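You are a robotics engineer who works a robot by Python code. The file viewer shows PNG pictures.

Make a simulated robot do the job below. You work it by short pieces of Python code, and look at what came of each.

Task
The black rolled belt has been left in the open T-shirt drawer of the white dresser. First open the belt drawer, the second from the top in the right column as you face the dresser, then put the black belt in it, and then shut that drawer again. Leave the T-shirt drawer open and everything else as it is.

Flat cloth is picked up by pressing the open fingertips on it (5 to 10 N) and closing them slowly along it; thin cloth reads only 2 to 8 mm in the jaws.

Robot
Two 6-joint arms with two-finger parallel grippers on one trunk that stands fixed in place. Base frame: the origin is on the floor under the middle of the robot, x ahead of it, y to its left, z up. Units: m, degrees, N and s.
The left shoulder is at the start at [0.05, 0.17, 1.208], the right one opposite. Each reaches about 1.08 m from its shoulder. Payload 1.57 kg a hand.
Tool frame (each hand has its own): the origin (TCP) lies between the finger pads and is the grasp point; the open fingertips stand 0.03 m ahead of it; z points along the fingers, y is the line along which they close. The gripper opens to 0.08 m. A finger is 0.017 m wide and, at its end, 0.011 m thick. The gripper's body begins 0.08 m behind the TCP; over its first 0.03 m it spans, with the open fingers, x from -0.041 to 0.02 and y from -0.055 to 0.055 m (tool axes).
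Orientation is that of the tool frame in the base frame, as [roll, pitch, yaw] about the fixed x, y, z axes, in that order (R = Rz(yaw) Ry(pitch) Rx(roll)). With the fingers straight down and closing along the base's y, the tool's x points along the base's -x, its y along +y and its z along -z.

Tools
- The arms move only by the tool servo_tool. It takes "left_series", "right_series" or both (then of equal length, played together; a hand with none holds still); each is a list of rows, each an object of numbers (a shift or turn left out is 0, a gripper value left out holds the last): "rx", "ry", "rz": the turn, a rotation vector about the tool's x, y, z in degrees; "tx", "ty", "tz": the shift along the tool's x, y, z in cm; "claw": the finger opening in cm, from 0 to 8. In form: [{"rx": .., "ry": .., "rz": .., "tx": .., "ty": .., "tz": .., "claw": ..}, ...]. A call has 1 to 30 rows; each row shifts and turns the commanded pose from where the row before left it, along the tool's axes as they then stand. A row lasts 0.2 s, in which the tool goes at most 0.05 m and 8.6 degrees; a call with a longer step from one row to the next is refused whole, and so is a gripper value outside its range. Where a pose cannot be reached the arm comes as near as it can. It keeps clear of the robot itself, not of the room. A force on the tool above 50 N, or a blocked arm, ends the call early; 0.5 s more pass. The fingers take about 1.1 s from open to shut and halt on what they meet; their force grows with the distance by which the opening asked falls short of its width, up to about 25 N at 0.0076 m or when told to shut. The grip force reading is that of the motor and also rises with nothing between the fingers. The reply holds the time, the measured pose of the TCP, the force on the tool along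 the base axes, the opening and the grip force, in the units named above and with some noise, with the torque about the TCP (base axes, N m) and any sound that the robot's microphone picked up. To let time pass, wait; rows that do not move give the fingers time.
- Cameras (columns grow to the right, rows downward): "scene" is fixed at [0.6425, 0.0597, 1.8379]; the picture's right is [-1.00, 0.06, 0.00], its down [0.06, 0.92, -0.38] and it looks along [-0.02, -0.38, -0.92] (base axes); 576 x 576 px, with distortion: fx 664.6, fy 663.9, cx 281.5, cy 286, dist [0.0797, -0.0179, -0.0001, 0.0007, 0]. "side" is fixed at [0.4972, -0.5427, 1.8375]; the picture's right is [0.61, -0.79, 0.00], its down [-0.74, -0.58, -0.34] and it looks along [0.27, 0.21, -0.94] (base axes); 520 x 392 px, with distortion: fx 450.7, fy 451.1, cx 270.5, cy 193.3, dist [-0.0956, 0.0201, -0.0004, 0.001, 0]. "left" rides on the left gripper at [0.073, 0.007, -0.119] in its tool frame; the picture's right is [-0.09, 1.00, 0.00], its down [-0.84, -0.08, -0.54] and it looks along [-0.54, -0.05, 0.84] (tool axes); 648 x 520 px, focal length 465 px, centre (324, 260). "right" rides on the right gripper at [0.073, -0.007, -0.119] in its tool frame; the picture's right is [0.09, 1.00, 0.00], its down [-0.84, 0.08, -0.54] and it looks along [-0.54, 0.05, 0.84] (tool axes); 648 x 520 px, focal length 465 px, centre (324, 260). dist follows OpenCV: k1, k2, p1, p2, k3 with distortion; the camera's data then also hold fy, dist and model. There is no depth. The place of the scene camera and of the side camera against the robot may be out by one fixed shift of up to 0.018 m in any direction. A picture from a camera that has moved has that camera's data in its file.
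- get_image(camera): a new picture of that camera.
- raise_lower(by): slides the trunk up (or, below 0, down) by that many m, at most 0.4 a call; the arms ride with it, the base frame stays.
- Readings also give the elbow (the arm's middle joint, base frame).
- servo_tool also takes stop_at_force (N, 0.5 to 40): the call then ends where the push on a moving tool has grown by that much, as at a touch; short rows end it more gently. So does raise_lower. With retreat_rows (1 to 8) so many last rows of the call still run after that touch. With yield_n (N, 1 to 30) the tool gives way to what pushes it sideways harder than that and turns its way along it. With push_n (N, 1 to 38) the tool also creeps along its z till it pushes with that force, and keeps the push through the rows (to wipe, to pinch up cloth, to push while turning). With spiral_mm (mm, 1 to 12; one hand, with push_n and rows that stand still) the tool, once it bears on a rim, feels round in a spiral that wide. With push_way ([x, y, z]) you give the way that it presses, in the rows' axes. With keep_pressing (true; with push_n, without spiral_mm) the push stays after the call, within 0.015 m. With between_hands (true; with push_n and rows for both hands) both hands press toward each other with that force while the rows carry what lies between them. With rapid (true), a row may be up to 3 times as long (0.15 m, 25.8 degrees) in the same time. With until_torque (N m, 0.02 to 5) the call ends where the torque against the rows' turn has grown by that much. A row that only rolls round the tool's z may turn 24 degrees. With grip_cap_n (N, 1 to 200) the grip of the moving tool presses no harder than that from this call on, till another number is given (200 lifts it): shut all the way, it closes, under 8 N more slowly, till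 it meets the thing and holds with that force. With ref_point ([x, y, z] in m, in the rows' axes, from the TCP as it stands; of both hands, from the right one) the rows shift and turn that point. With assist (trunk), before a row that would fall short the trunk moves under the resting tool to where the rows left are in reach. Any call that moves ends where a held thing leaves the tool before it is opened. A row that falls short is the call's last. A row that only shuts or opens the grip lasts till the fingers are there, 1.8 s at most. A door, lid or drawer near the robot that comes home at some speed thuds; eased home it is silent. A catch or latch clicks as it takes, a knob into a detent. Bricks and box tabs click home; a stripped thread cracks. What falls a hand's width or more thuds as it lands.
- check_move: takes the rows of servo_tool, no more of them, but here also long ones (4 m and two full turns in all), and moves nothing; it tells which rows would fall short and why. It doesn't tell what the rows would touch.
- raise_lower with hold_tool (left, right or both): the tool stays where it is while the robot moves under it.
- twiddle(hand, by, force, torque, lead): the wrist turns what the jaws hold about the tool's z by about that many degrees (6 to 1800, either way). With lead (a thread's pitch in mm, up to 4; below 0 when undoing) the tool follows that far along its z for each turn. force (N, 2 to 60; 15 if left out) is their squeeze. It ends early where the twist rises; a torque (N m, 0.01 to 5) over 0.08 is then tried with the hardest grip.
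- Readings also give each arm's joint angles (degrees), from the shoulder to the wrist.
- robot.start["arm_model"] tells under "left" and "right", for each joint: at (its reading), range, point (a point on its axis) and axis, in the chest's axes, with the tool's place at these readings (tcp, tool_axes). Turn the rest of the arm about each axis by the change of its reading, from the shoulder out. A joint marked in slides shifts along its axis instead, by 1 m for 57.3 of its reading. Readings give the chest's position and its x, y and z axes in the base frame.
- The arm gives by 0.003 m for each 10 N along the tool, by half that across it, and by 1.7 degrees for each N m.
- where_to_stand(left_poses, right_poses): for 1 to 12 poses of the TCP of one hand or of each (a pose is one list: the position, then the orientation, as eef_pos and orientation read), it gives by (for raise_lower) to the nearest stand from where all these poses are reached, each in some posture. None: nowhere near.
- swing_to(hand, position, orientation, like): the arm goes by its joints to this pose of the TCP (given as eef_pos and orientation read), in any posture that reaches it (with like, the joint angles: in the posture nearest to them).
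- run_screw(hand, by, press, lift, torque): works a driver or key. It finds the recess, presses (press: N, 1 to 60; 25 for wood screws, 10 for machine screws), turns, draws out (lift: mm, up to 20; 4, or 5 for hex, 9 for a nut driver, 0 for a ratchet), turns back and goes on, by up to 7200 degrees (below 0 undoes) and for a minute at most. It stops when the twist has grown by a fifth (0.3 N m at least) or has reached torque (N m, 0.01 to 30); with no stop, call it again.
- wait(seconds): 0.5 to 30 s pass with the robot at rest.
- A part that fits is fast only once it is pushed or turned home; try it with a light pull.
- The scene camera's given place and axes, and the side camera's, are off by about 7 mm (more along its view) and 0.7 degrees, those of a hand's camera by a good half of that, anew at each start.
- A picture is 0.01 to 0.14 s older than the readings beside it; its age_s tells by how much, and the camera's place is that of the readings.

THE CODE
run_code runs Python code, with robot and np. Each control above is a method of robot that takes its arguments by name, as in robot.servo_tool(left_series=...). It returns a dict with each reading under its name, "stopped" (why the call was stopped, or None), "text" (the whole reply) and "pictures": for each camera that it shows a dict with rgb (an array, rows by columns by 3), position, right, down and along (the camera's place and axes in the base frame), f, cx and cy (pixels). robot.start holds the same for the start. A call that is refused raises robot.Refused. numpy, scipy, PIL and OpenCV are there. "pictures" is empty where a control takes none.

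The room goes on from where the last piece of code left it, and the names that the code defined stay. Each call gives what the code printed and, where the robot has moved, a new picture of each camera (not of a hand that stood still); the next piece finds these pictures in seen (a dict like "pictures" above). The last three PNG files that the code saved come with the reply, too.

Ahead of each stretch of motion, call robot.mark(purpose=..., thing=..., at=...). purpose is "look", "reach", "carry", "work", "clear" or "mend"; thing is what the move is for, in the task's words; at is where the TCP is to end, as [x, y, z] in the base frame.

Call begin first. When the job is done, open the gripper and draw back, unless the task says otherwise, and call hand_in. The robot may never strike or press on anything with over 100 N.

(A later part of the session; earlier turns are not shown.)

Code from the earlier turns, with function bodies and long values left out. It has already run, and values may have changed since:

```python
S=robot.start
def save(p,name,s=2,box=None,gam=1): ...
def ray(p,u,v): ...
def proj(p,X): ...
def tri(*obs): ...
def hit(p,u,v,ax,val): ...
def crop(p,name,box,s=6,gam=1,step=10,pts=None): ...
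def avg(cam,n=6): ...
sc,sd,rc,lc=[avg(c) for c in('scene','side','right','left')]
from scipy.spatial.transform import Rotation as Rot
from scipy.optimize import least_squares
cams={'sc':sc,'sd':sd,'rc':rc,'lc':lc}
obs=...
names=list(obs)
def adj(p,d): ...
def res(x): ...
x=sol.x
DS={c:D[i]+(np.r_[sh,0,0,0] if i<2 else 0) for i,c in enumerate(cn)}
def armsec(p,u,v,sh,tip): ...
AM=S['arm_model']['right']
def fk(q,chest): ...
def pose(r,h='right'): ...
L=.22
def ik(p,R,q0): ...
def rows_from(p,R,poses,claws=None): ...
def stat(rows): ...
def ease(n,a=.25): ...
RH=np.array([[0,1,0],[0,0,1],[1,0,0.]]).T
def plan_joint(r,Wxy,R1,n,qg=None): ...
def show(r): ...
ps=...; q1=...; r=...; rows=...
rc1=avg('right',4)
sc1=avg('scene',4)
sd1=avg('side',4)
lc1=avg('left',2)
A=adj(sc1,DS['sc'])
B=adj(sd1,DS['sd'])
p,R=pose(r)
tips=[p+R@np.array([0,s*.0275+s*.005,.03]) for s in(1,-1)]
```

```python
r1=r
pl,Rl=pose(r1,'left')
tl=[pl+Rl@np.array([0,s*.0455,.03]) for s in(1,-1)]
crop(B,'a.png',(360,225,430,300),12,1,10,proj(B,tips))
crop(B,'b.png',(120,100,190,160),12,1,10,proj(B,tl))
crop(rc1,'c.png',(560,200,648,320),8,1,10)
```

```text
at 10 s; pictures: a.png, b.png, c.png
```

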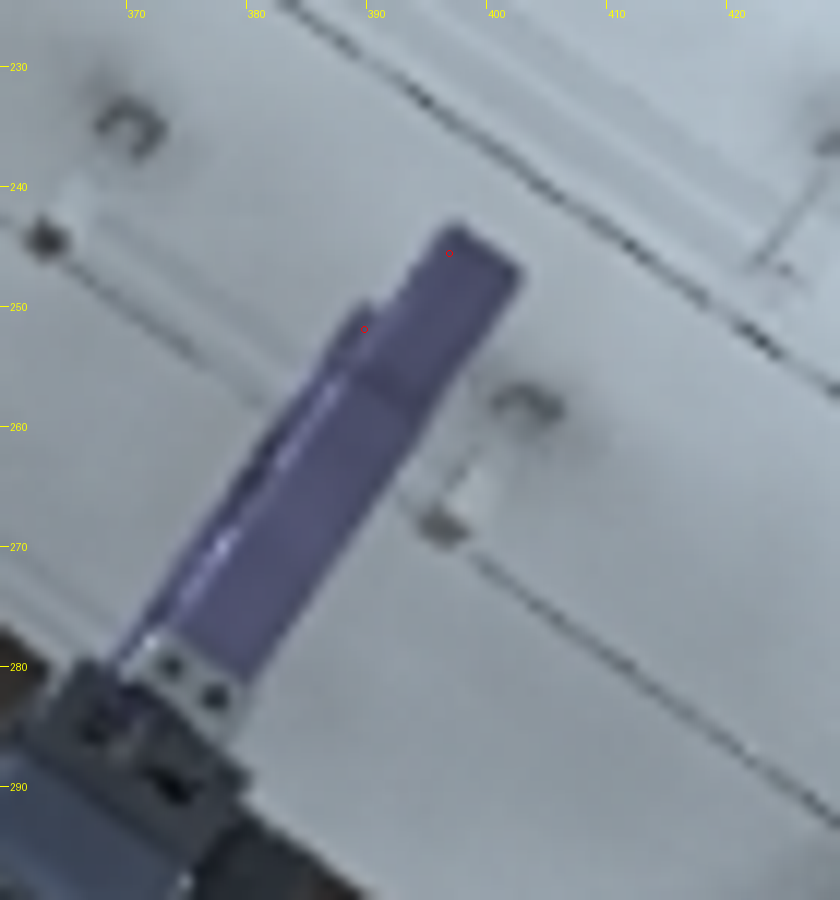

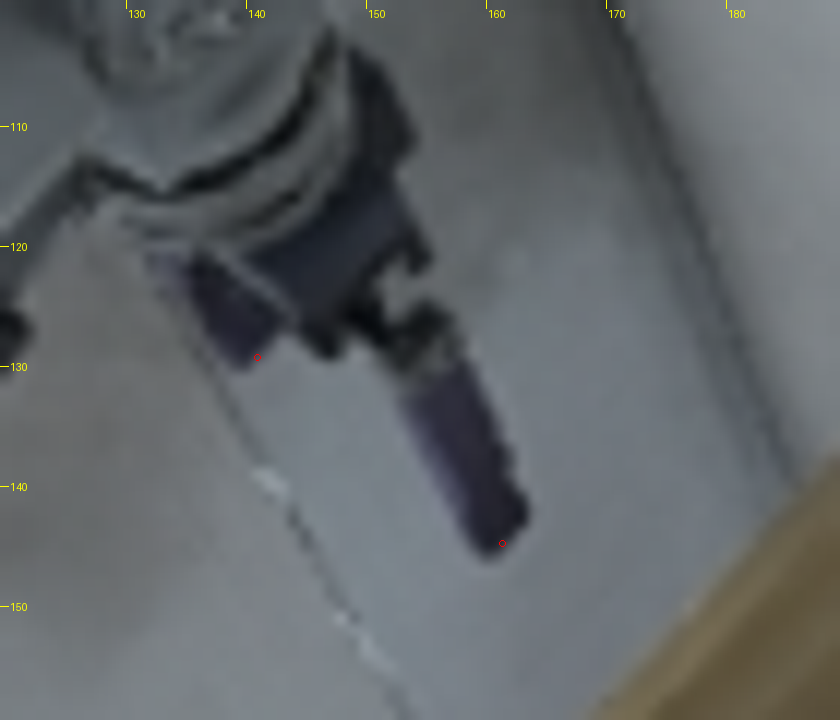

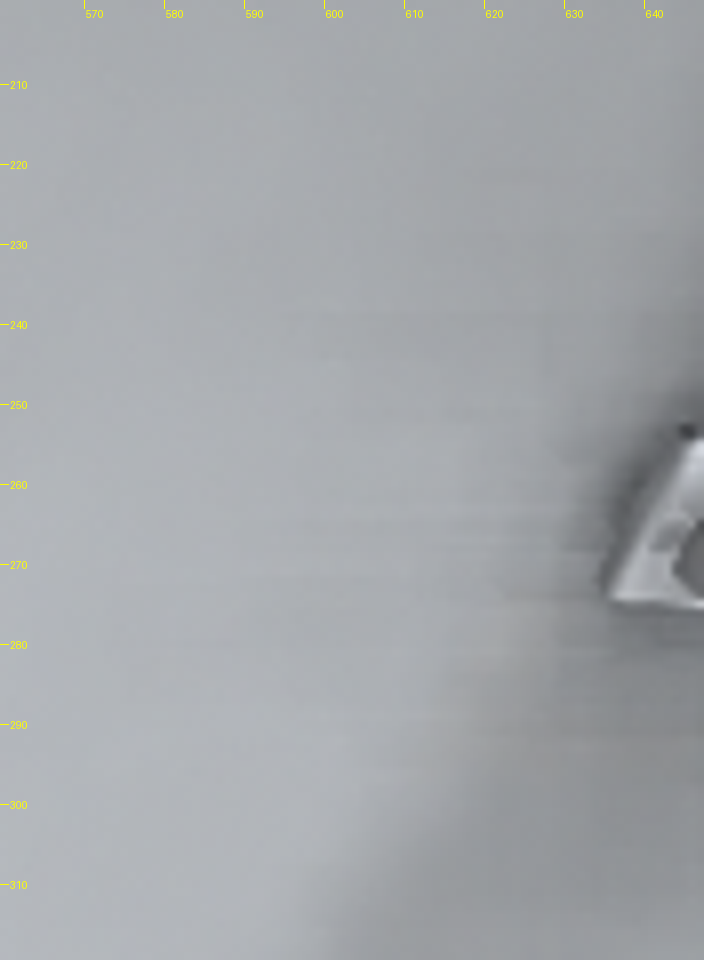

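```python
cams['rc1']=rc1
obs['d2a']['rc1']=(292,274.5); obs['d2b']['rc1']=(311,7)
pS,RS=pose(S); plS,RlS=pose(S,'left')
known=[('sc',p+R@[0,.033,.03],(130.9,135.3)),('sc',p+R@[0,-.033,.03],(138.4,156.7)),
 ('sd',p+R@[0,.036,.03],(400.3,245)),('sd',pl+Rl@[0,-.047,.03],(161.8,144.3)),('sd',pl+Rl@[0,.041,.03],(141,128.5)),
 ('sd',plS+RlS@[0,-.047,.03],(126,71)),('sd',plS+RlS@[0,.041,.03],(100,52)),('sc',pS+RS@[0,.047,.03],(397.3,142.3))]
lines=[('rc1','c23',(20,10)),('rc1','c23',(93,335)),('rc1','c12',(603,5)),('rc1','c12',(494,305))]
def adjh(p,d):   # error fixed in the camera's own axes
    M=np.array([p['right'],p['down'],p['along']]).T
    return adj(p,np.r_[M@d[:3],M@d[3:]])
def camsof(x):
    D=x[:24].reshape(4,6);sh=np.r_[x[24:27],0,0,0];E=x[27:39].reshape(2,6)
    return {'sc':adj(sc,D[0]+sh),'sd':adj(sd,D[1]+sh),'rc':adj(adjh(rc,D[2]),E[0]),'rc1':adj(adjh(rc1,D[2]),E[1]),'lc':adjh(lc,D[3])}
def res2(x):
    D=x[:24].reshape(4,6);sh=x[24:27];E=x[27:39].reshape(2,6);X=x[39:].reshape(-1,3);r=[];C=camsof(x)
    g=lambda n:X[names.index(n)]
    for j,n in enumerate(names):
        for c,uv in obs[n].items(): r+=list((proj(C[c],X[j])[0]-uv)/(.6 if c!='rc1' else 2))
    for c,P,uv in known: r+=list((proj(C[c],P)[0]-uv)/1.)
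    for c,n,uv in lines: r.append((hit0(C[c],*uv,0,g(n)[0])[2]-g(n)[2])/.001)
    for i in range(4):
        s=1 if i<2 else .55
        r+=list(D[i,:3]/(.005*s))+list(D[i,3:]/(np.radians(.5)*s))
    r+=list(sh/.008)+list(E[:,:3].ravel()/.001)+list(E[:,3:].ravel()/np.radians(.15))
    for a,b in(('d1a','d1b'),('d2a','d2b'),('d3a','d3b'),('d4a','d4b'),('l2a','l2b'),('l2b','d2a'),('ftop','ftopL')): r.append((g(a)[2]-g(b)[2])/.001)
    for a,b in(('d1a','d2a'),('d2a','d3a'),('d3a','d4a'),('d1b','d2b'),('d2b','d3b'),('d3b','d4b'),('c12','c23'),('c23','c34'),('c34','cbot'),('ftop','fbot')): r+=list((g(a)[:2]-g(b)[:2])/.001)
    r.append((g('d2a')[0]-g('d2b')[0])/.001)
    return np.array(r)
def hit0(p,u,v,ax,val):
    o,r=ray(p,u,v);return o+r*(val-o[ax])/r[ax]
sol=least_squares(res2,np.r_[x[:27],np.zeros(12),x[27:]],loss='soft_l1',x_scale=.01,max_nfev=40)
x2=sol.x;D=x2[:24].reshape(4,6);X=x2[39:].reshape(-1,3);C=camsof(x2)
print(np.c_[D[:,:3]*1000,np.degrees(D[:,3:])].round(2),x2[24:27])
for j,n in enumerate(names): print(n,X[j].round(4),{c:(proj(C[c],X[j])[0]-uv).round(1).tolist() for c,uv in obs[n].items()})
for c,P,uv in known: print(c,(proj(C[c],P)[0]-uv).round(1))
print('belt top',tri((C['sc'],229,452),(C['sd'],207.3,202.7)))
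DS={'sc':D[0]+np.r_[x2[24:27],0,0,0],'sd':D[1]+np.r_[x2[24:27],0,0,0],'rc':D[2]}
```

```text
[[ 1.25 -0.78 -4.96  0.75 -0.06  0.17]
 [ 0.52  1.49  3.21  0.22 -0.39  0.24]
 [ 0.33 -4.42  9.81 -0.01  0.22  0.16]
 [ 0.01 -1.87 -0.51  0.24 -0.01  0.09]] [ 0.00535257  0.00172384 -0.00217641]
d1a [ 0.9199 -0.674   1.0176] {'sc': [1.6, -0.3], 'sd': [0.1, -0.2]}
d1b [ 0.9186 -0.561   1.0179] {'sc': [-0.0, 0.2], 'sd': [-0.2, -0.0]}
d2a [ 0.9188 -0.6746  0.8122] {'sc': [0.0, -1.5], 'sd': [-0.3, -0.0], 'rc1': [-0.5, -2.0]}
d2b [ 0.9186 -0.5603  0.8121] {'sc': [0.2, -1.4], 'sd': [0.3, -0.9], 'rc1': [-0.9, 0.3]}
d3a [ 0.9184 -0.6749  0.5635] {'sc': [0.5, -0.3], 'sd': [0.1, -0.3], 'rc': [0.2, 0.5]}
d3b [ 0.9187 -0.5608  0.5643] {'sc': [0.3, 0.2], 'sd': [0.5, -0.3], 'rc': [0.0, -0.6]}
d4a [ 0.9182 -0.6751  0.2672] {'sc': [-0.0, 0.5], 'sd': [-0.0, -0.1], 'rc': [-0.1, 0.1]}
d4b [ 0.9184 -0.5611  0.2671] {'sc': [0.0, 0.1], 'sd': [0.3, -0.4], 'rc': [0.2, 0.1]}
l2a [ 0.9153 -0.2336  0.8124] {'sc': [-0.1, -0.1], 'sd': [-0.2, -0.0]}
l2b [ 0.9141 -0.12    0.8124] {'sc': [-0.1, 0.2], 'sd': [0.2, 0.8]}
c12 [ 0.9527 -0.3984  0.9351] {'sc': [-0.1, 0.6], 'sd': [0.5, 0.4]}
c23 [ 0.9527 -0.3983  0.6913] {'sc': [-0.3, 0.3], 'sd': [-0.0, 0.2], 'rc': [-0.3, -0.1]}
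c34 [ 0.9531 -0.3985  0.446 ] {'sd': [-0.1, 0.6], 'rc': [0.2, 0.1]}
cbot [ 0.9532 -0.3985  0.0986] {'sd': [-0.1, 0.3], 'rc': [0.1, 0.1]}
s1 [ 0.9517 -0.224   0.5254] {'sc': [0.2, -0.2], 'sd': [-0.2, 0.1], 'lc': [0.1, 0.2]}
s2 [ 0.8838 -0.2325  0.5218] {'sc': [-0.2, 0.1], 'sd': [0.3, -0.4], 'lc': [-0.1, -0.3]}
s3 [ 0.8388 -0.0742  0.5211] {'sc': [0.4, 0.2], 'sd': [-0.4, -0.4], 'lc': [-0.1, 0.0], 'rc': [-0.4, 0.2]}
s4 [ 0.9478 -0.0734  0.5225] {'sc': [0.1, -0.0], 'sd': [0.2, -0.2], 'lc': [0.0, -0.0]}
ftop [ 0.6213 -0.3963  0.686 ] {'sc': [-0.4, 0.1], 'sd': [-0.2, 0.8]}
ftopb [ 0.6392 -0.3971  0.6872] {'sc': [-0.1, -0.0], 'sd': [-0.1, 0.1]}
fbot [ 0.6213 -0.3964  0.4517] {'sd': [-0.1, -0.1], 'rc': [-0.0, -0.0]}
ftopL [0.6214 0.0409 0.6859] {'sc': [0.0, -0.1], 'sd': [-0.1, -0.3]}
oh [ 0.584  -0.237   0.5719] {'sc': [-0.8, -0.1], 'sd': [-0.8, 0.7], 'rc': [0.0, -0.0]}
buck [ 0.7657 -0.1907  0.5572] {'sc': [-0.4, -0.1], 'sd': [0.2, 0.4], 'rc': [0.3, -0.1]}
cl [0.9489 0.0341 0.7036] {'sd': [0.6, -0.5], 'sc': [0.3, 0.1]}
sc [-0.3  0.8]
sc [-0.1  0.6]
sd [-1.4 -0. ]
sd [-0.4 -0.4]
sd [0.6 0.3]
sd [-0.5 -0.3]
sd [0.3 0.5]
sc [-0.8 -0.8]
belt top (array([ 0.737 , -0.1171,  0.5576]), [0.0003, 0.0003])
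at 10 s; pictures: none, as the robot has not moved
```

```python
def brief(r,h='right'):
    print('t',r['clock'],'stopped',r['stopped'],'pos',r[h+'_eef_pos'],'ori',r[h+'_orientation'],'F',r[h+'_wrist_force'],'M',r[h+'_moment'],'w',r[h+'_width'],'g',r[h+'_gripper_force'],'q',r[h+'_joint angles'],'chest',r['chest position'][2],'LF',r['left_wrist_force'])
    for l in r['text'].split('\n'):
        if not l.startswith(('left_','right_','clock','chest','trunk','right joints')): print('  >',l)
def plan_line(r,Wxy,R1,n,a=.25):
    p,R=pose(r);W0=p-L*R[:,2];W1=np.r_[Wxy,W0[2]];rv=Rot.from_matrix(R.T@R1).as_rotvec();out=[]
    for s in ease(n,a):
        Rs=R@Rot.from_rotvec(rv*s).as_matrix();out.append((W0+(W1-W0)*s+L*Rs[:,2],Rs))
    return out
p,R=pose(r);Wz=(p-L*R[:,2])[2]
th=np.arcsin((Wz-.8115)/L);print(np.degrees(th))
RG=Rot.from_euler('y',th).as_matrix()@RH
ps=plan_line(r,[.911-L*RG[0,2],-.619],RG,6)
rows=rows_from(p,R,ps);print(ps[-1][0],robot.check_move(right_series=rows)['text'])
robot.mark(purpose='reach',thing='belt drawer handle',at=[.911,-.619,.8115])
r=robot.servo_tool(right_series=rows,stop_at_force=6);brief(r)
if not r['stopped']:
    r=robot.servo_tool(right_series=[{'claw':0}]);brief(r)
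```

```text
2.2486700313258683
[ 0.911  -0.619   0.8115] every row is in reach
t 14.2 stopped None pos [0.9083, -0.6205, 0.8127] ori [92.2, -0.1, 89.7] F [0.4, -0.4, -0.3] M [0.0, 0.02, 0.0] w 0.055 g 0.1 q [35.0, 0.0, 12.3, 9.4, 86.3, -34.6, 3.1] chest 0.8215 LF [0.4, -0.3, -0.5]
t 15.3 stopped None pos [0.9095, -0.6191, 0.8157] ori [91.7, 0.1, 89.6] F [1.6, 0.3, 12.1] M [-0.18, -0.25, -0.02] w 0.023 g 25.1 q [35.0, 0.0, 12.4, 9.4, 87.1, -34.6, 2.4] chest 0.8217 LF [-0.7, 0.6, -0.5]
at 15 s; pictures: scene, right, side
```

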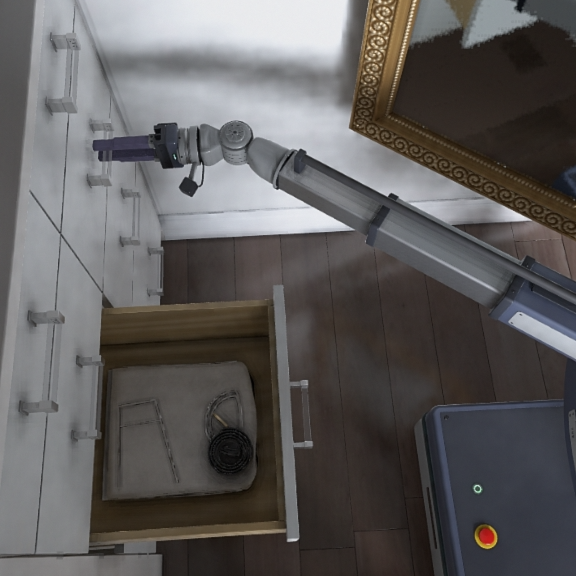

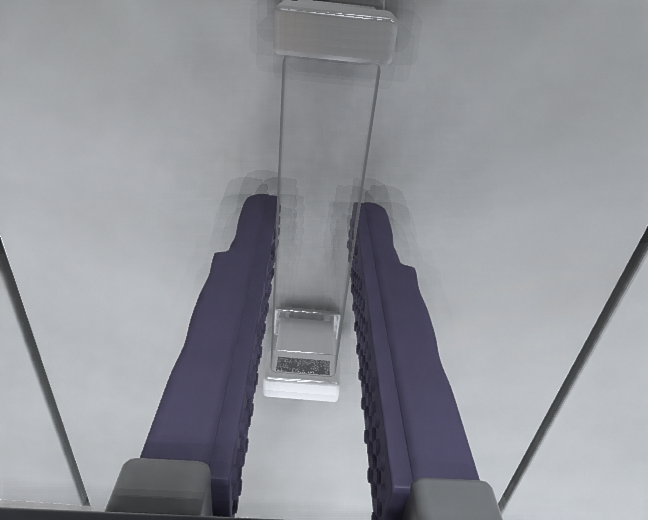

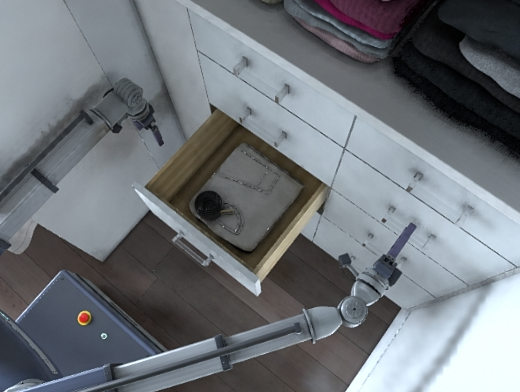

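```python
pc,Rc=ps[-1]
W0=pc-L*Rc[:,2]; RP=Rot.from_euler('y',th-np.radians(.95)).as_matrix()@RH
ps=[]
for i,s in enumerate(ease(20,.3)):
    Rs=RP if i>0 else Rot.from_euler('y',th-np.radians(.6)).as_matrix()@RH
    ps.append((W0+np.array([-.28*s,0,0])+L*Rs[:,2],Rs))
rows=rows_from(pc,Rc,ps);print(stat(rows),robot.check_move(right_series=rows)['text'])
robot.mark(purpose='work',thing='belt drawer',at=[.631,-.619,.815])
r=robot.servo_tool(right_series=rows);brief(r)
```

```text
(20, np.float64(2.0), np.float64(0.6)) right hand would fall short: row 14 (row 14: the arm can't take that pose from this posture; short by 0.011 m and 0.0 degrees; no clear posture reaches the last pose from here; with assist the robot looks for a place from which the rows are in reach)
t 19.6 stopped None pos [0.6327, -0.6186, 0.8144] ori [91.2, 0.0, 89.9] F [5.6, 0.2, -19.1] M [0.07, -0.17, 0.1] w 0.023 g 25.0 q [51.1, 0.0, 6.4, 3.7, 88.8, -51.0, 0.7] chest 0.8221 LF [0.5, 0.9, -0.9]
at 20 s; pictures: scene, right, side
```

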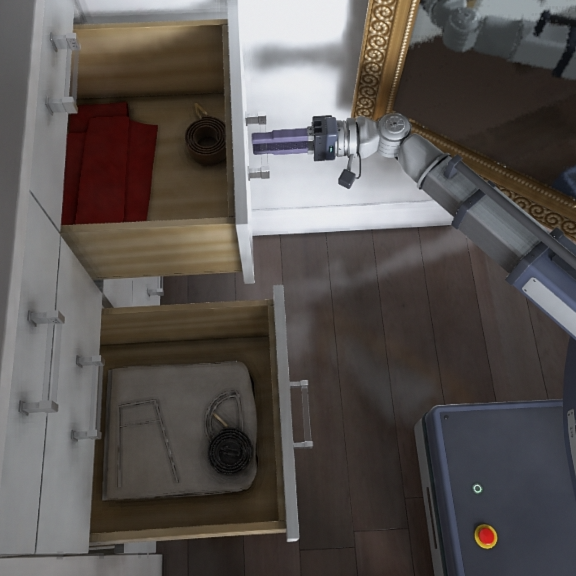

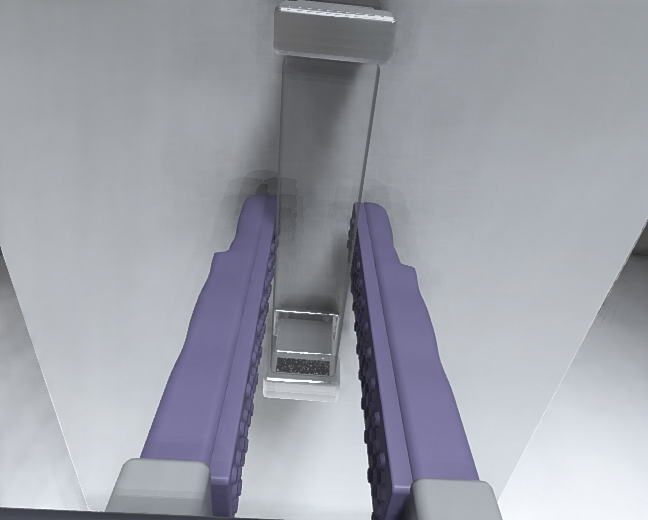

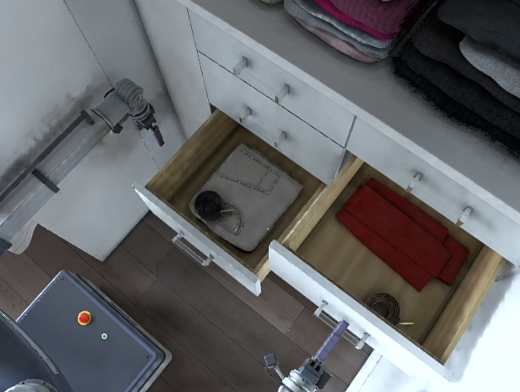

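```python
r2=r
A=adj(avg('scene',5),DS['sc']);B=adj(avg('side',5),DS['sd'])
crop(A,'a.png',(40,0,300,300),4,.6,20)
crop(B,'b.png',(260,140,520,392),4,.7,20)
```

```text
at 20 s; pictures: a.png, b.png
```

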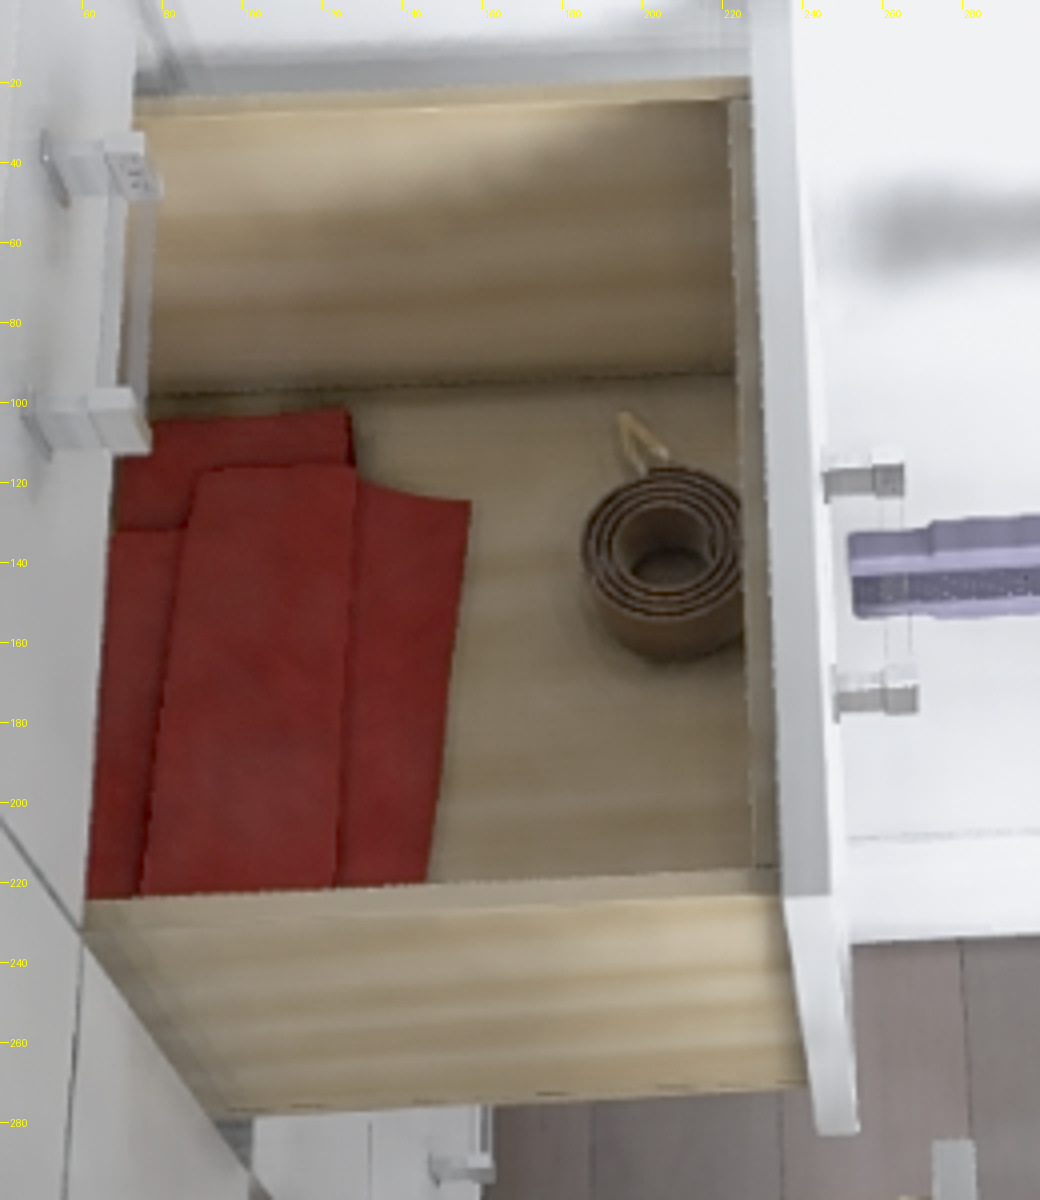

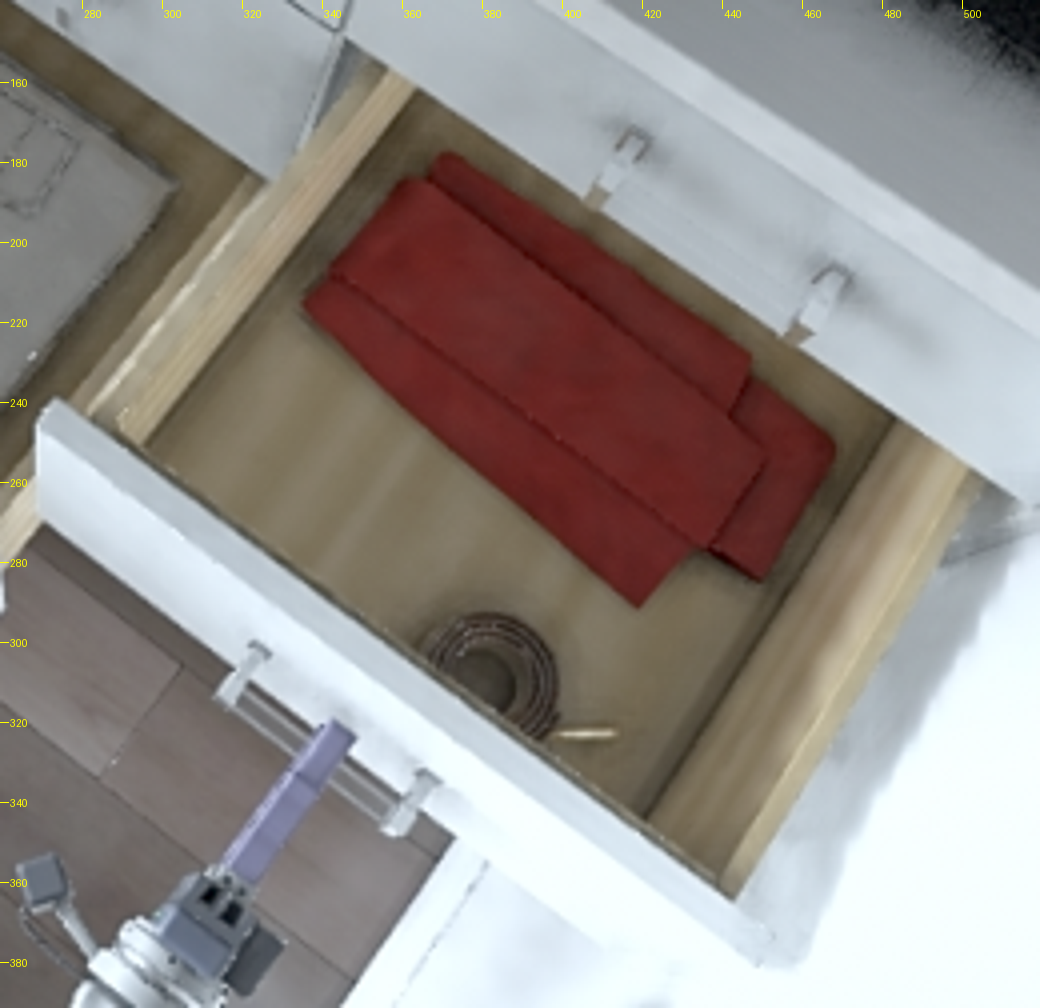

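```python
print('cloth corner',tri((A,157,125),(B,419,291)),tri((A,126.5,102),(B,449.5,284.5)))
print('brown top',tri((A,205.5,135),(B,383,309)),'buckle',tri((A,195,103),(B,413,323)))
print('front top corner',tri((A,247,223.5),(B,268.5,246)),tri((A,235.3,223.5),(B,273,239)))
print('front bottom',tri((A,254,283),(B,269,269.5)))
print('box top inner L',tri((A,227.5,217),(B,295,251)),'inner R',tri((A,221,24.5),(B,439,357)))
for z in(.725,.735): print(z,'floor line R',hit(A,150,96.5,2,z),hit(A,220,93,2,z),hit(B,421,344,2,z),hit(B,455,285,2,z),'L',hit(B,298,251,2,z),hit(B,345,188,2,z))
print('cloth edge',hit(B,335,216,2,.735),hit(B,360,241,2,.735),hit(A,146,219,2,.735))
print('brown bottom',hit(A,207,164.5,2,.728),hit(A,206,154,2,.765))
print('tip',tri((A,251.5,137),(B,345,322)),pose(r)[0]+pose(r)[1]@[0,.02,.03])
pr,Rr=pose(r);Wr=pr-L*Rr[:,2];shR=np.array([.05,-.17,Wr[2]])
for uv in[(418,186),(421,190),(440,207),(453,226),(505,283),(507,285),(490,303)]: print(uv,armsec(A,*uv,shR,Wr))
crop(A,'a.png',(300,90,576,330),4,.8,20)
```

```text
cloth corner (array([ 0.8502, -0.7336,  0.7251]), [0.0018, 0.0018]) (array([ 0.9088, -0.7854,  0.7318]), [0.0013, 0.0013])
brown top (array([ 0.752 , -0.682 ,  0.7587]), [0.0012, 0.0012]) buckle (array([ 0.77  , -0.7576,  0.7556]), [0.0001, 0.0001])
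front top corner (array([ 0.6748, -0.4013,  0.9308]), [0.0001, 0.0001]) (array([ 0.6919, -0.4001,  0.9347]), [0.0003, 0.0003])
front bottom (array([ 0.6735, -0.4031,  0.6848]), [0.0001, 0.0001])
box top inner L (array([ 0.7098, -0.4446,  0.8743]), [0.0026, 0.0026]) inner R (array([ 0.7067, -0.8045,  0.9071]), [0.0017, 0.0017])
0.725 floor line R [ 0.8627 -0.801   0.725 ] [ 0.723  -0.8022  0.725 ] [ 0.7478 -0.8059  0.725 ] [ 0.9201 -0.7993  0.725 ] L [ 0.7495 -0.4365  0.725 ] [ 0.9624 -0.433   0.725 ]
0.735 floor line R [ 0.8608 -0.7932  0.735 ] [ 0.7223 -0.7944  0.735 ] [ 0.7456 -0.8035  0.735 ] [ 0.9164 -0.7969  0.735 ] L [ 0.7472 -0.4374  0.735 ] [ 0.9583 -0.4339  0.735 ]
cloth edge [ 0.879  -0.4575  0.735 ] [ 0.864  -0.5457  0.735 ] [ 0.8655 -0.5214  0.735 ]
brown bottom [ 0.7521 -0.636   0.728 ] [ 0.75   -0.6354  0.765 ]
tip (array([ 0.6626, -0.622 ,  0.8319]), [0.0003, 0.0003]) [ 0.66311222 -0.61865308  0.83376734]
(418, 186) ([(array([-0.025, -0.025]), 0.481), (array([-0.091,  0.091]), 0.449)], np.float64(0.035))
(421, 190) ([(array([-0.027, -0.027]), 0.472), (array([-0.095,  0.095]), 0.44)], np.float64(0.036))
(440, 207) ([(array([-0.027, -0.027]), 0.426), (array([-0.096,  0.096]), 0.399)], np.float64(0.037))
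(453, 226) ([(array([-0.034, -0.034]), 0.387), (array([-0.118,  0.118]), 0.36)], np.float64(0.046))
(505, 283) ([(array([-0.044, -0.044]), 0.257), (array([-0.147,  0.147]), 0.246)], np.float64(0.06))
(507, 285) ([(array([-0.044, -0.044]), 0.252), (array([-0.147,  0.147]), 0.242)], np.float64(0.06))
(490, 303) ([(array([-0.075, -0.075]), 0.251), (array([-0.221,  0.221]), 0.237)], np.float64(0.101))
at 20 s; pictures: a.png
```

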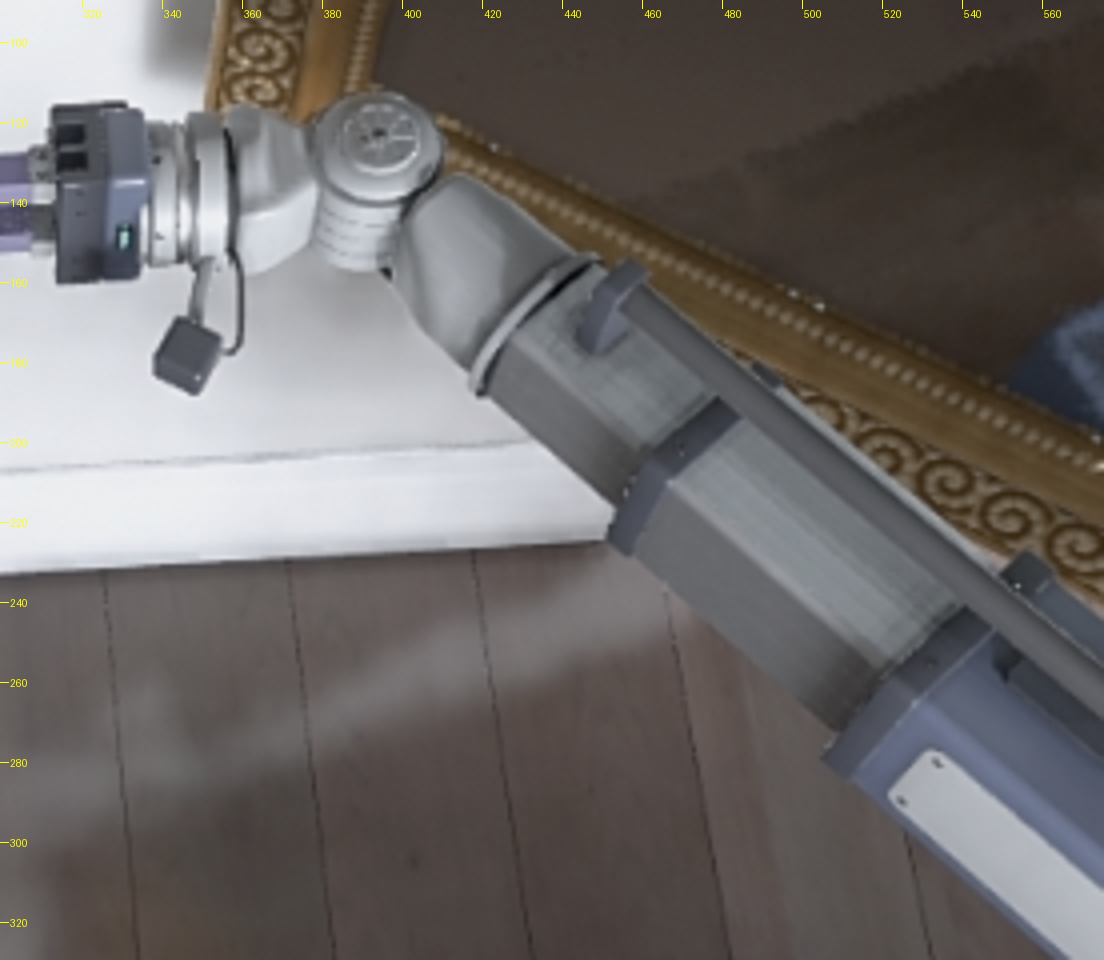

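```python
from scipy.interpolate import BSpline
from scipy.optimize import minimize
def grid(x,y,z,n=(2,2,4)): return np.array(np.meshgrid(*[np.linspace(*a,k) for a,k in zip((x,y,z),n)])).reshape(3,-1).T
def handpts(w):
    P=[grid((-.0085,.0085),(s*w/2,s*(w/2+.016)),(-.08,.03),(2,2,9)) for s in(1,-1)]
    P.append(grid((-.041,.02),(-.055,.055),(-.125,-.08),(3,7,4)))
    a=np.linspace(0,2*np.pi,12,endpoint=False)
    for z in(-.14,-.16,-.18,-.2,-.22,-.245):P.append(np.c_[.042*np.cos(a),.042*np.sin(a),np.full(12,z)])
    P.append(grid((.055,.1),(-.027,.013),(-.15,-.105),(3,3,3)))
    return np.vstack(P)
def boxes(pull=.278):
    f=.953-pull
    return {'bfront':(f,f+.032,-.84,-.40,.685,.937),'bleft':(f,.953,-.435,-.413,.70,.91),'bright':(f,.953,-.82,-.80,.70,.91),'bfloor':(f,.953,-.82,-.413,.70,.722),
     'bhandle':(f-.035,f,-.682,-.555,.80,.83),'tfront':(.62,.653,-.398,.042,.45,.69),'tr':(.64,.953,-.386,-.366,.46,.667),'tl':(.64,.953,.008,.028,.46,.667),
     'dresser':(.95,1.4,-.85,.24,0,1.08),'top':(.935,1.4,-.85,.24,1.07,1.10),'hl2':(.914,.95,-.24,-.115,.80,.83),'hl1':(.914,.95,-.24,-.115,1.0,1.035),'hr1':(.917,.95,-.682,-.555,1.0,1.035),'wall':(-1,1,-1,-.77,0,2) }
def bdist(P,b):
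    lo=np.array(b[0::2]);hi=np.array(b[1::2]);d=np.maximum(lo-P,P-hi)
    return (np.linalg.norm(np.maximum(d,0),axis=1)+np.minimum(d.max(1),0)).min()
def clear(p,R,HP,BX):
    P=p+HP@R.T; return {k:bdist(P,b) for k,b in BX.items()}
def bez(Cp,s):
    Cp=np.array(Cp,float);n=len(Cp);k=min(3,n-1);t=np.r_[[0]*k,np.linspace(0,1,n-k+1),[1]*k];return BSpline(t,Cp,k)(s)
def mk(c,Wz):
    Rs=Rot.from_euler('z',c[3],degrees=True).as_matrix()@Rot.from_euler('y',c[2],degrees=True).as_matrix()@RH
    return np.r_[c[:2],Wz]+L*Rs[:,2],Rs
def resample(Cp,Wz,n,a=.2):
    s=np.linspace(0,1,400);c=bez(Cp,s);Pp=[mk(k,Wz) for k in c]
    d=[max(np.linalg.norm(Pp[i+1][0]-Pp[i][0])/.05,np.linalg.norm(c[i+1,:2]-c[i,:2])/.05,np.linalg.norm(c[i+1,2:]-c[i,2:])/8.6) for i in range(399)]
    cum=np.r_[0,np.cumsum(d)];ss=np.interp(ease(n,a)*cum[-1],cum,s)
    return [mk(k,Wz) for k in bez(Cp,ss)]
def report(ps,w,BX,q0):
    HP=handpts(w);q=np.array(q0,float)
    for p,R in ps:
        c=clear(p,R,HP,BX);k=min(c,key=c.get);q=ik(p,R,q)
        print(p.round(3),k,round(c[k],3),'rad',round(np.linalg.norm((p-L*R[:,2])[:2]-[.05,-.17]),3),q[[0,4,5,6]].round(0))
Cp=[(.368,-.619,0,0),(.355,-.54,2,0),(.385,-.38,10,0),(.50,-.23,18,0),(.66,-.14,38,0),(.745,-.118,68,0),(.768,-.117,90,0)]
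BX=boxes();ps=resample(Cp,.821,24)
report(ps,.05,BX,r['right_joint angles'])
print(stat(rows_from(*mk(np.array(Cp[0]),.821),ps)))
```

```text
[ 0.587 -0.614  0.821] bhandle 0.023 rad 0.546 [ 54.  90. -54.   0.]
[ 0.585 -0.6    0.819] bhandle 0.026 rad 0.533 [ 54.  89. -54.   0.]
[ 0.584 -0.577  0.816] bhandle 0.028 rad 0.514 [ 52.  88. -52.   1.]
[ 0.583 -0.544  0.812] bhandle 0.026 rad 0.488 [ 50.  87. -50.   2.]
[ 0.587 -0.502  0.805] bhandle 0.05 rad 0.459 [ 46.  84. -46.   4.]
[ 0.595 -0.457  0.797] bfront 0.046 rad 0.435 [ 41.  81. -42.   7.]
[ 0.607 -0.414  0.789] bfront 0.032 rad 0.418 [ 36.  76. -37.  12.]
[ 0.623 -0.372  0.781] bfront 0.024 rad 0.41 [ 30.  69. -31.  18.]
[ 0.643 -0.332  0.773] tfront 0.038 rad 0.412 [ 23.  60. -26.  27.]
[ 0.668 -0.295  0.764] tfront 0.034 rad 0.424 [ 17.  47. -23.  40.]
[ 0.695 -0.261  0.754] tfront 0.033 rad 0.445 [ 12.  32. -21.  56.]
[ 0.724 -0.23   0.741] tfront 0.029 rad 0.473 [  7.  18. -22.  71.]
[ 0.755 -0.203  0.726] tfront 0.022 rad 0.507 [  4.   8. -26.  81.]
[ 0.784 -0.179  0.708] tfront 0.028 rad 0.545 [  1.   2. -31.  88.]
[ 0.809 -0.158  0.685] tfront 0.037 rad 0.586 [ -1.  -1. -38.  92.]
[ 0.823 -0.143  0.663] tfront 0.05 rad 0.621 [ -2.  -2. -46.  93.]
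[ 0.828 -0.133  0.643] tfront 0.061 rad 0.649 [ -3.  -2. -54.  94.]
[ 0.824 -0.126  0.627] tl 0.053 rad 0.672 [ -4.  -2. -62.  94.]
[ 0.815 -0.122  0.615] tl 0.047 rad 0.689 [ -4.  -1. -70.  94.]
[ 0.801 -0.119  0.607] tl 0.045 rad 0.703 [ -4.  -1. -77.  94.]
[ 0.787 -0.118  0.603] tl 0.045 rad 0.711 [ -4.  -1. -83.  94.]
[ 0.777 -0.117  0.601] tl 0.045 rad 0.716 [ -4.  -0. -87.  94.]
[ 0.77  -0.117  0.601] tl 0.046 rad 0.719 [ -4.  -0. -89.  94.]
[ 0.768 -0.117  0.601] tl 0.046 rad 0.72 [ -4.   0. -90.  94.]
(24, np.float64(4.57), np.float64(7.86))
at 20 s; pictures: none, as the robot has not moved
```

```python
robot.mark(purpose='clear',thing='belt drawer handle',at=[.587,-.619,.818])
rows=[{'claw':5}]+[{'tz':-v} for v in(.8,1.5,1.5,.8)]
r=robot.servo_tool(right_series=rows);brief(r)
Cp=[(.368,-.619,0,0),(.352,-.54,2,0),(.378,-.375,9,0),(.50,-.225,16,0),(.665,-.14,37,0),(.745,-.118,68,0),(.768,-.117,90,0)]
def start_c(r):
    p,R=pose(r);W=p-L*R[:,2];return (W[0],W[1],np.degrees(np.arcsin(-R[2,2])),0),W[2]
c0,Wz=start_c(r);Cp[0]=c0;print(c0,Wz)
ps=resample(Cp,Wz,25);rows=rows_from(*pose(r),ps);print(stat(rows),robot.check_move(right_series=rows)['text'])
HP=handpts(.05);print([round(min(clear(*k,HP,BX).values()),3) for k in ps])
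```

```text
t 21.8 stopped None pos [0.6212, -0.619, 0.8171] ori [91.2, 0.0, 89.9] F [0.3, -0.1, -0.3] M [0.0, -0.01, 0.0] w 0.0499 g 0.1 q [51.9, 0.0, 6.2, 3.5, 88.6, -51.8, 0.8] chest 0.8206 LF [0.8, 0.1, -0.4]
  > right hand out of reach, approached as far as the arm can: row 3 (row 3: the arm can't take that pose from this posture; short by 0.015 m and 0.0 degrees)
(np.float64(0.40124858464112223), np.float64(-0.6186161119709599), np.float64(1.2000000000000033), 0) 0.8217073323743386
(25, np.float64(4.48), np.float64(7.71)) right hand would fall short: row 9, 13, 14, 15, 16, 17, 18, 19, 20, 21, 22, 23 (row 9: joint 2, 3 at its end (1 is at the shoulder); short by 0.045 m and 2.0 degrees; another posture of the arm reaches the last pose; with assist the robot looks for a place from which the rows are in reach)
[np.float64(0.009), np.float64(0.009), np.float64(0.011), np.float64(0.017), np.float64(0.039), np.float64(0.052), np.float64(0.042), np.float64(0.028), np.float64(0.046), np.float64(0.041), np.float64(0.039), np.float64(0.037), np.float64(0.029), np.float64(0.029), np.float64(0.036), np.float64(0.046), np.float64(0.058), np.float64(0.059), np.float64(0.052), np.float64(0.047), np.float64(0.045), np.float64(0.045), np.float64(0.046), np.float64(0.047), np.float64(0.047)]
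at 22 s; pictures: scene, right, side
```

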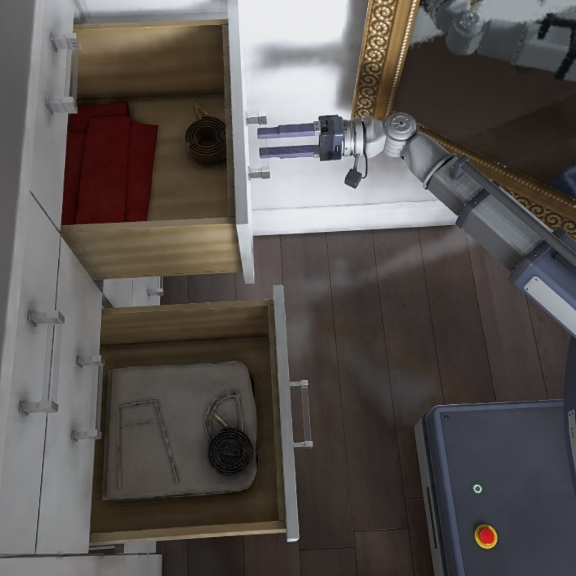

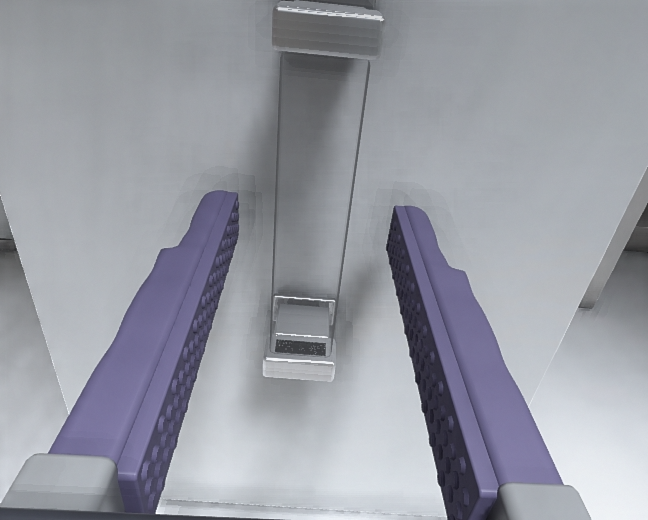

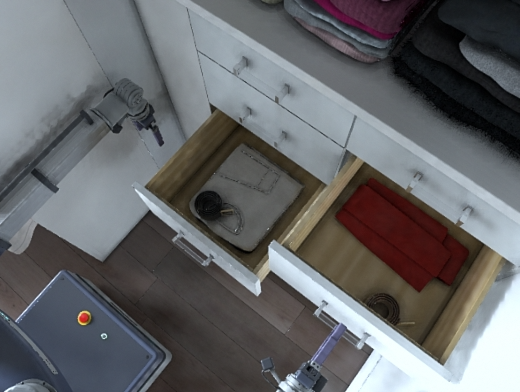

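```python
import io,contextlib
def chk(rows):
    return robot.check_move(right_series=rows)['text'][:200]
for d in(-.5,-.4,-.3,-.2,-.1,0,.1,.2,.3,.4,.5): print(d,chk([{'ty':d,'tz':-1.}]))
p,R=pose(r)
for dz in (-.002,0,.002):
  for rad in(.5,.45,.43,.42,.41,.402):
    d=(p-L*R[:,2])[:2]-[.05,-.17];d/=np.linalg.norm(d)
    W=np.r_[np.array([.05,-.17])+rad*d,Wz+dz]
    print(dz,rad,chk(rows_from(p,R,[(W+L*R[:,2],R)])))
```

```text
-0.5 right hand would fall short: row 1 (row 1: the arm can't take that pose from this posture; short by 0.009 m and 0.0 degrees; no clear posture reaches the last pose from here; with assist the robot loo
-0.4 right hand would fall short: row 1 (row 1: the arm can't take that pose from this posture; short by 0.007 m and 0.0 degrees; no clear posture reaches the last pose from here; with assist the robot loo
-0.3 every row is in reach
-0.2 every row is in reach
-0.1 every row is in reach
0 every row is in reach
0.1 every row is in reach
0.2 every row is in reach
0.3 every row is in reach
0.4 every row is in reach
0.5 right hand would fall short: row 1 (row 1: the arm can't take that pose from this posture; short by 0.006 m and 0.0 degrees; no clear posture reaches the last pose from here; with assist the robot loo
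-0.002 0.5 every row is in reach
-0.002 0.45 every row is in reach
-0.002 0.43 every row is in reach
-0.002 0.42 every row is in reach
-0.002 0.41 every row is in reach
-0.002 0.402 right hand would fall short: row 1 (row 1: joint 2, 3 at its end (1 is at the shoulder); short by 0.011 m and 0.0 degrees; no clear posture reaches the last pose from here; with assist the robot looks
0 0.5 every row is in reach
0 0.45 every row is in reach
0 0.43 every row is in reach
0 0.42 every row is in reach
0 0.41 every row is in reach
0 0.402 right hand would fall short: row 1 (row 1: joint 2, 3 at its end (1 is at the shoulder); short by 0.007 m and 0.0 degrees; no clear posture reaches the last pose from here; it does with the tool turne
0.002 0.5 every row is in reach
0.002 0.45 every row is in reach
0.002 0.43 every row is in reach
0.002 0.42 every row is in reach
0.002 0.41 every row is in reach
0.002 0.402 right hand would fall short: row 1 (row 1: joint 2, 3 at its end (1 is at the shoulder); short by 0.007 m and 0.0 degrees; no clear posture reaches the last pose from here; it does with the tool turne
at 22 s; pictures: scene, side
```

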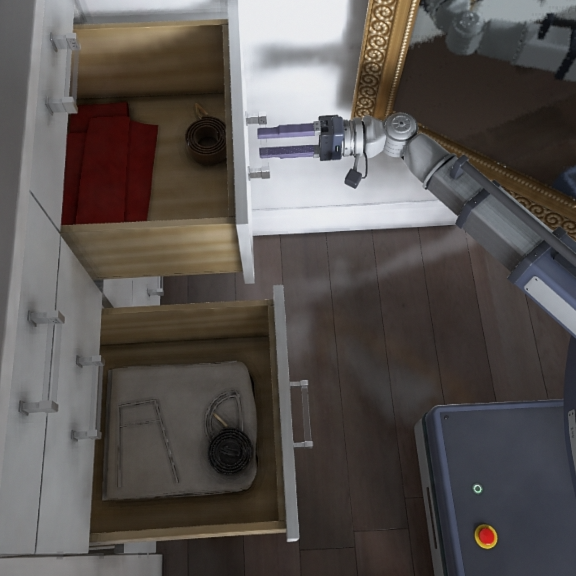

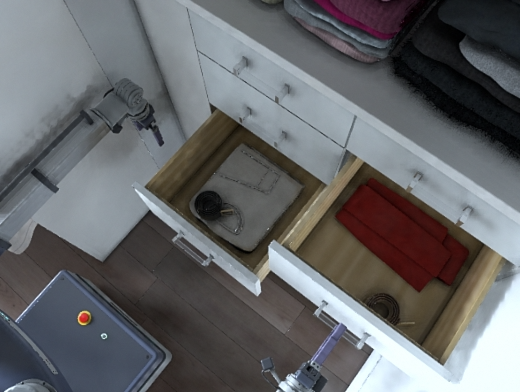

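```python
Cp=[c0,(.36,-.612,1,0),(.35,-.53,2,0),(.372,-.43,6,0),(.425,-.31,12,0),(.53,-.205,18,0),(.672,-.138,38,0),(.745,-.118,68,0),(.768,-.117,90,0)]
ps=resample(Cp,Wz,26)
report(ps,.05,BX,r['right_joint angles'])
p,R=pose(r)
for dz in(-.003,-.002,-.001,0,.001,.002,.003):
    rows=rows_from(p,R,[(a+[0,0,dz],b) for a,b in ps]);print(dz,chk(rows)[:150])
print(stat(rows))
```

```text
[ 0.617 -0.618  0.817] bhandle 0.008 rad 0.567 [ 52.  88. -52.   1.]
[ 0.605 -0.613  0.817] bhandle 0.01 rad 0.556 [ 53.  89. -53.   1.]
[ 0.589 -0.6    0.817] bhandle 0.023 rad 0.535 [ 53.  88. -53.   1.]
[ 0.578 -0.572  0.815] bhandle 0.032 rad 0.507 [ 53.  88. -53.   1.]
[ 0.576 -0.534  0.812] bhandle 0.036 rad 0.476 [ 50.  87. -50.   2.]
[ 0.58  -0.49   0.807] bfront 0.062 rad 0.446 [ 46.  85. -46.   4.]
[ 0.59  -0.447  0.801] bfront 0.052 rad 0.424 [ 41.  82. -41.   6.]
[ 0.603 -0.405  0.794] bfront 0.037 rad 0.409 [ 35.  77. -36.  10.]
[ 0.62  -0.365  0.786] bfront 0.033 rad 0.403 [ 29.  71. -30.  16.]
[ 0.64  -0.326  0.779] tfront 0.044 rad 0.406 [ 23.  63. -25.  25.]
[ 0.665 -0.29   0.771] tfront 0.041 rad 0.418 [ 17.  51. -21.  37.]
[ 0.692 -0.258  0.763] tfront 0.041 rad 0.439 [ 12.  36. -19.  52.]
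[ 0.723 -0.228  0.753] tfront 0.036 rad 0.467 [  7.  21. -19.  68.]
[ 0.754 -0.202  0.74 ] tfront 0.029 rad 0.501 [  4.   9. -22.  80.]
[ 0.784 -0.18   0.723] tfront 0.034 rad 0.538 [  1.   2. -27.  88.]
[ 0.811 -0.16   0.7  ] tfront 0.041 rad 0.578 [ -1.  -1. -34.  92.]
[ 0.828 -0.146  0.677] tfront 0.053 rad 0.613 [ -2.  -3. -41.  93.]
[ 0.835 -0.136  0.656] tfront 0.063 rad 0.641 [ -3.  -3. -49.  94.]
[ 0.833 -0.129  0.639] tl 0.057 rad 0.663 [ -4.  -2. -56.  94.]
[ 0.825 -0.124  0.624] tl 0.051 rad 0.68 [ -4.  -2. -64.  94.]
[ 0.813 -0.12   0.613] tl 0.047 rad 0.695 [ -4.  -1. -72.  94.]
[ 0.798 -0.119  0.606] tl 0.045 rad 0.705 [ -4.  -1. -78.  94.]
[ 0.786 -0.118  0.603] tl 0.045 rad 0.712 [ -4.  -0. -83.  94.]
[ 0.776 -0.117  0.602] tl 0.046 rad 0.717 [ -4.  -0. -87.  94.]
[ 0.77  -0.117  0.602] tl 0.047 rad 0.719 [ -4.  -0. -89.  94.]
[ 0.768 -0.117  0.602] tl 0.047 rad 0.72 [ -4.   0. -90.  94.]
-0.003 right hand would fall short: row 3 (row 3: the arm can't take that pose from this posture; short by 0.011 m and 0.0 degrees; no clear posture reaches 
-0.002 right hand would fall short: row 5, 16, 18, 19, 20, 21, 22, 23, 25 (row 5: the arm can't take that pose from this posture; short by 0.02 m and 0.0 deg
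-0.001 right hand would fall short: row 9, 13, 15, 16, 18, 19, 20, 21, 22, 23, 25 (row 9: joint 2, 3 at its end (1 is at the shoulder); short by 0.033 m and 
0 right hand would fall short: row 9, 14, 16, 17, 18, 19, 20, 21, 22, 23, 25 (row 9: joint 2, 3 at its end (1 is at the shoulder); short by 0.023 m and 
0.001 right hand would fall short: row 9, 14, 16, 17, 18, 19, 20, 21, 22, 23, 25 (row 9: joint 2, 3 at its end (1 is at the shoulder); short by 0.022 m and 
0.002 right hand would fall short: row 9, 14, 16, 17, 18, 19, 20, 21, 22, 23, 25 (row 9: joint 2, 3 at its end (1 is at the shoulder); short by 0.022 m and 
0.003 right hand would fall short: row 9, 13, 15, 16, 17, 18, 19, 20, 21, 22, 23, 25 (row 9: joint 2, 3 at its end (1 is at the shoulder); short by 0.032 m 
(26, np.float64(4.44), np.float64(7.64))
at 22 s; pictures: scene, side
```

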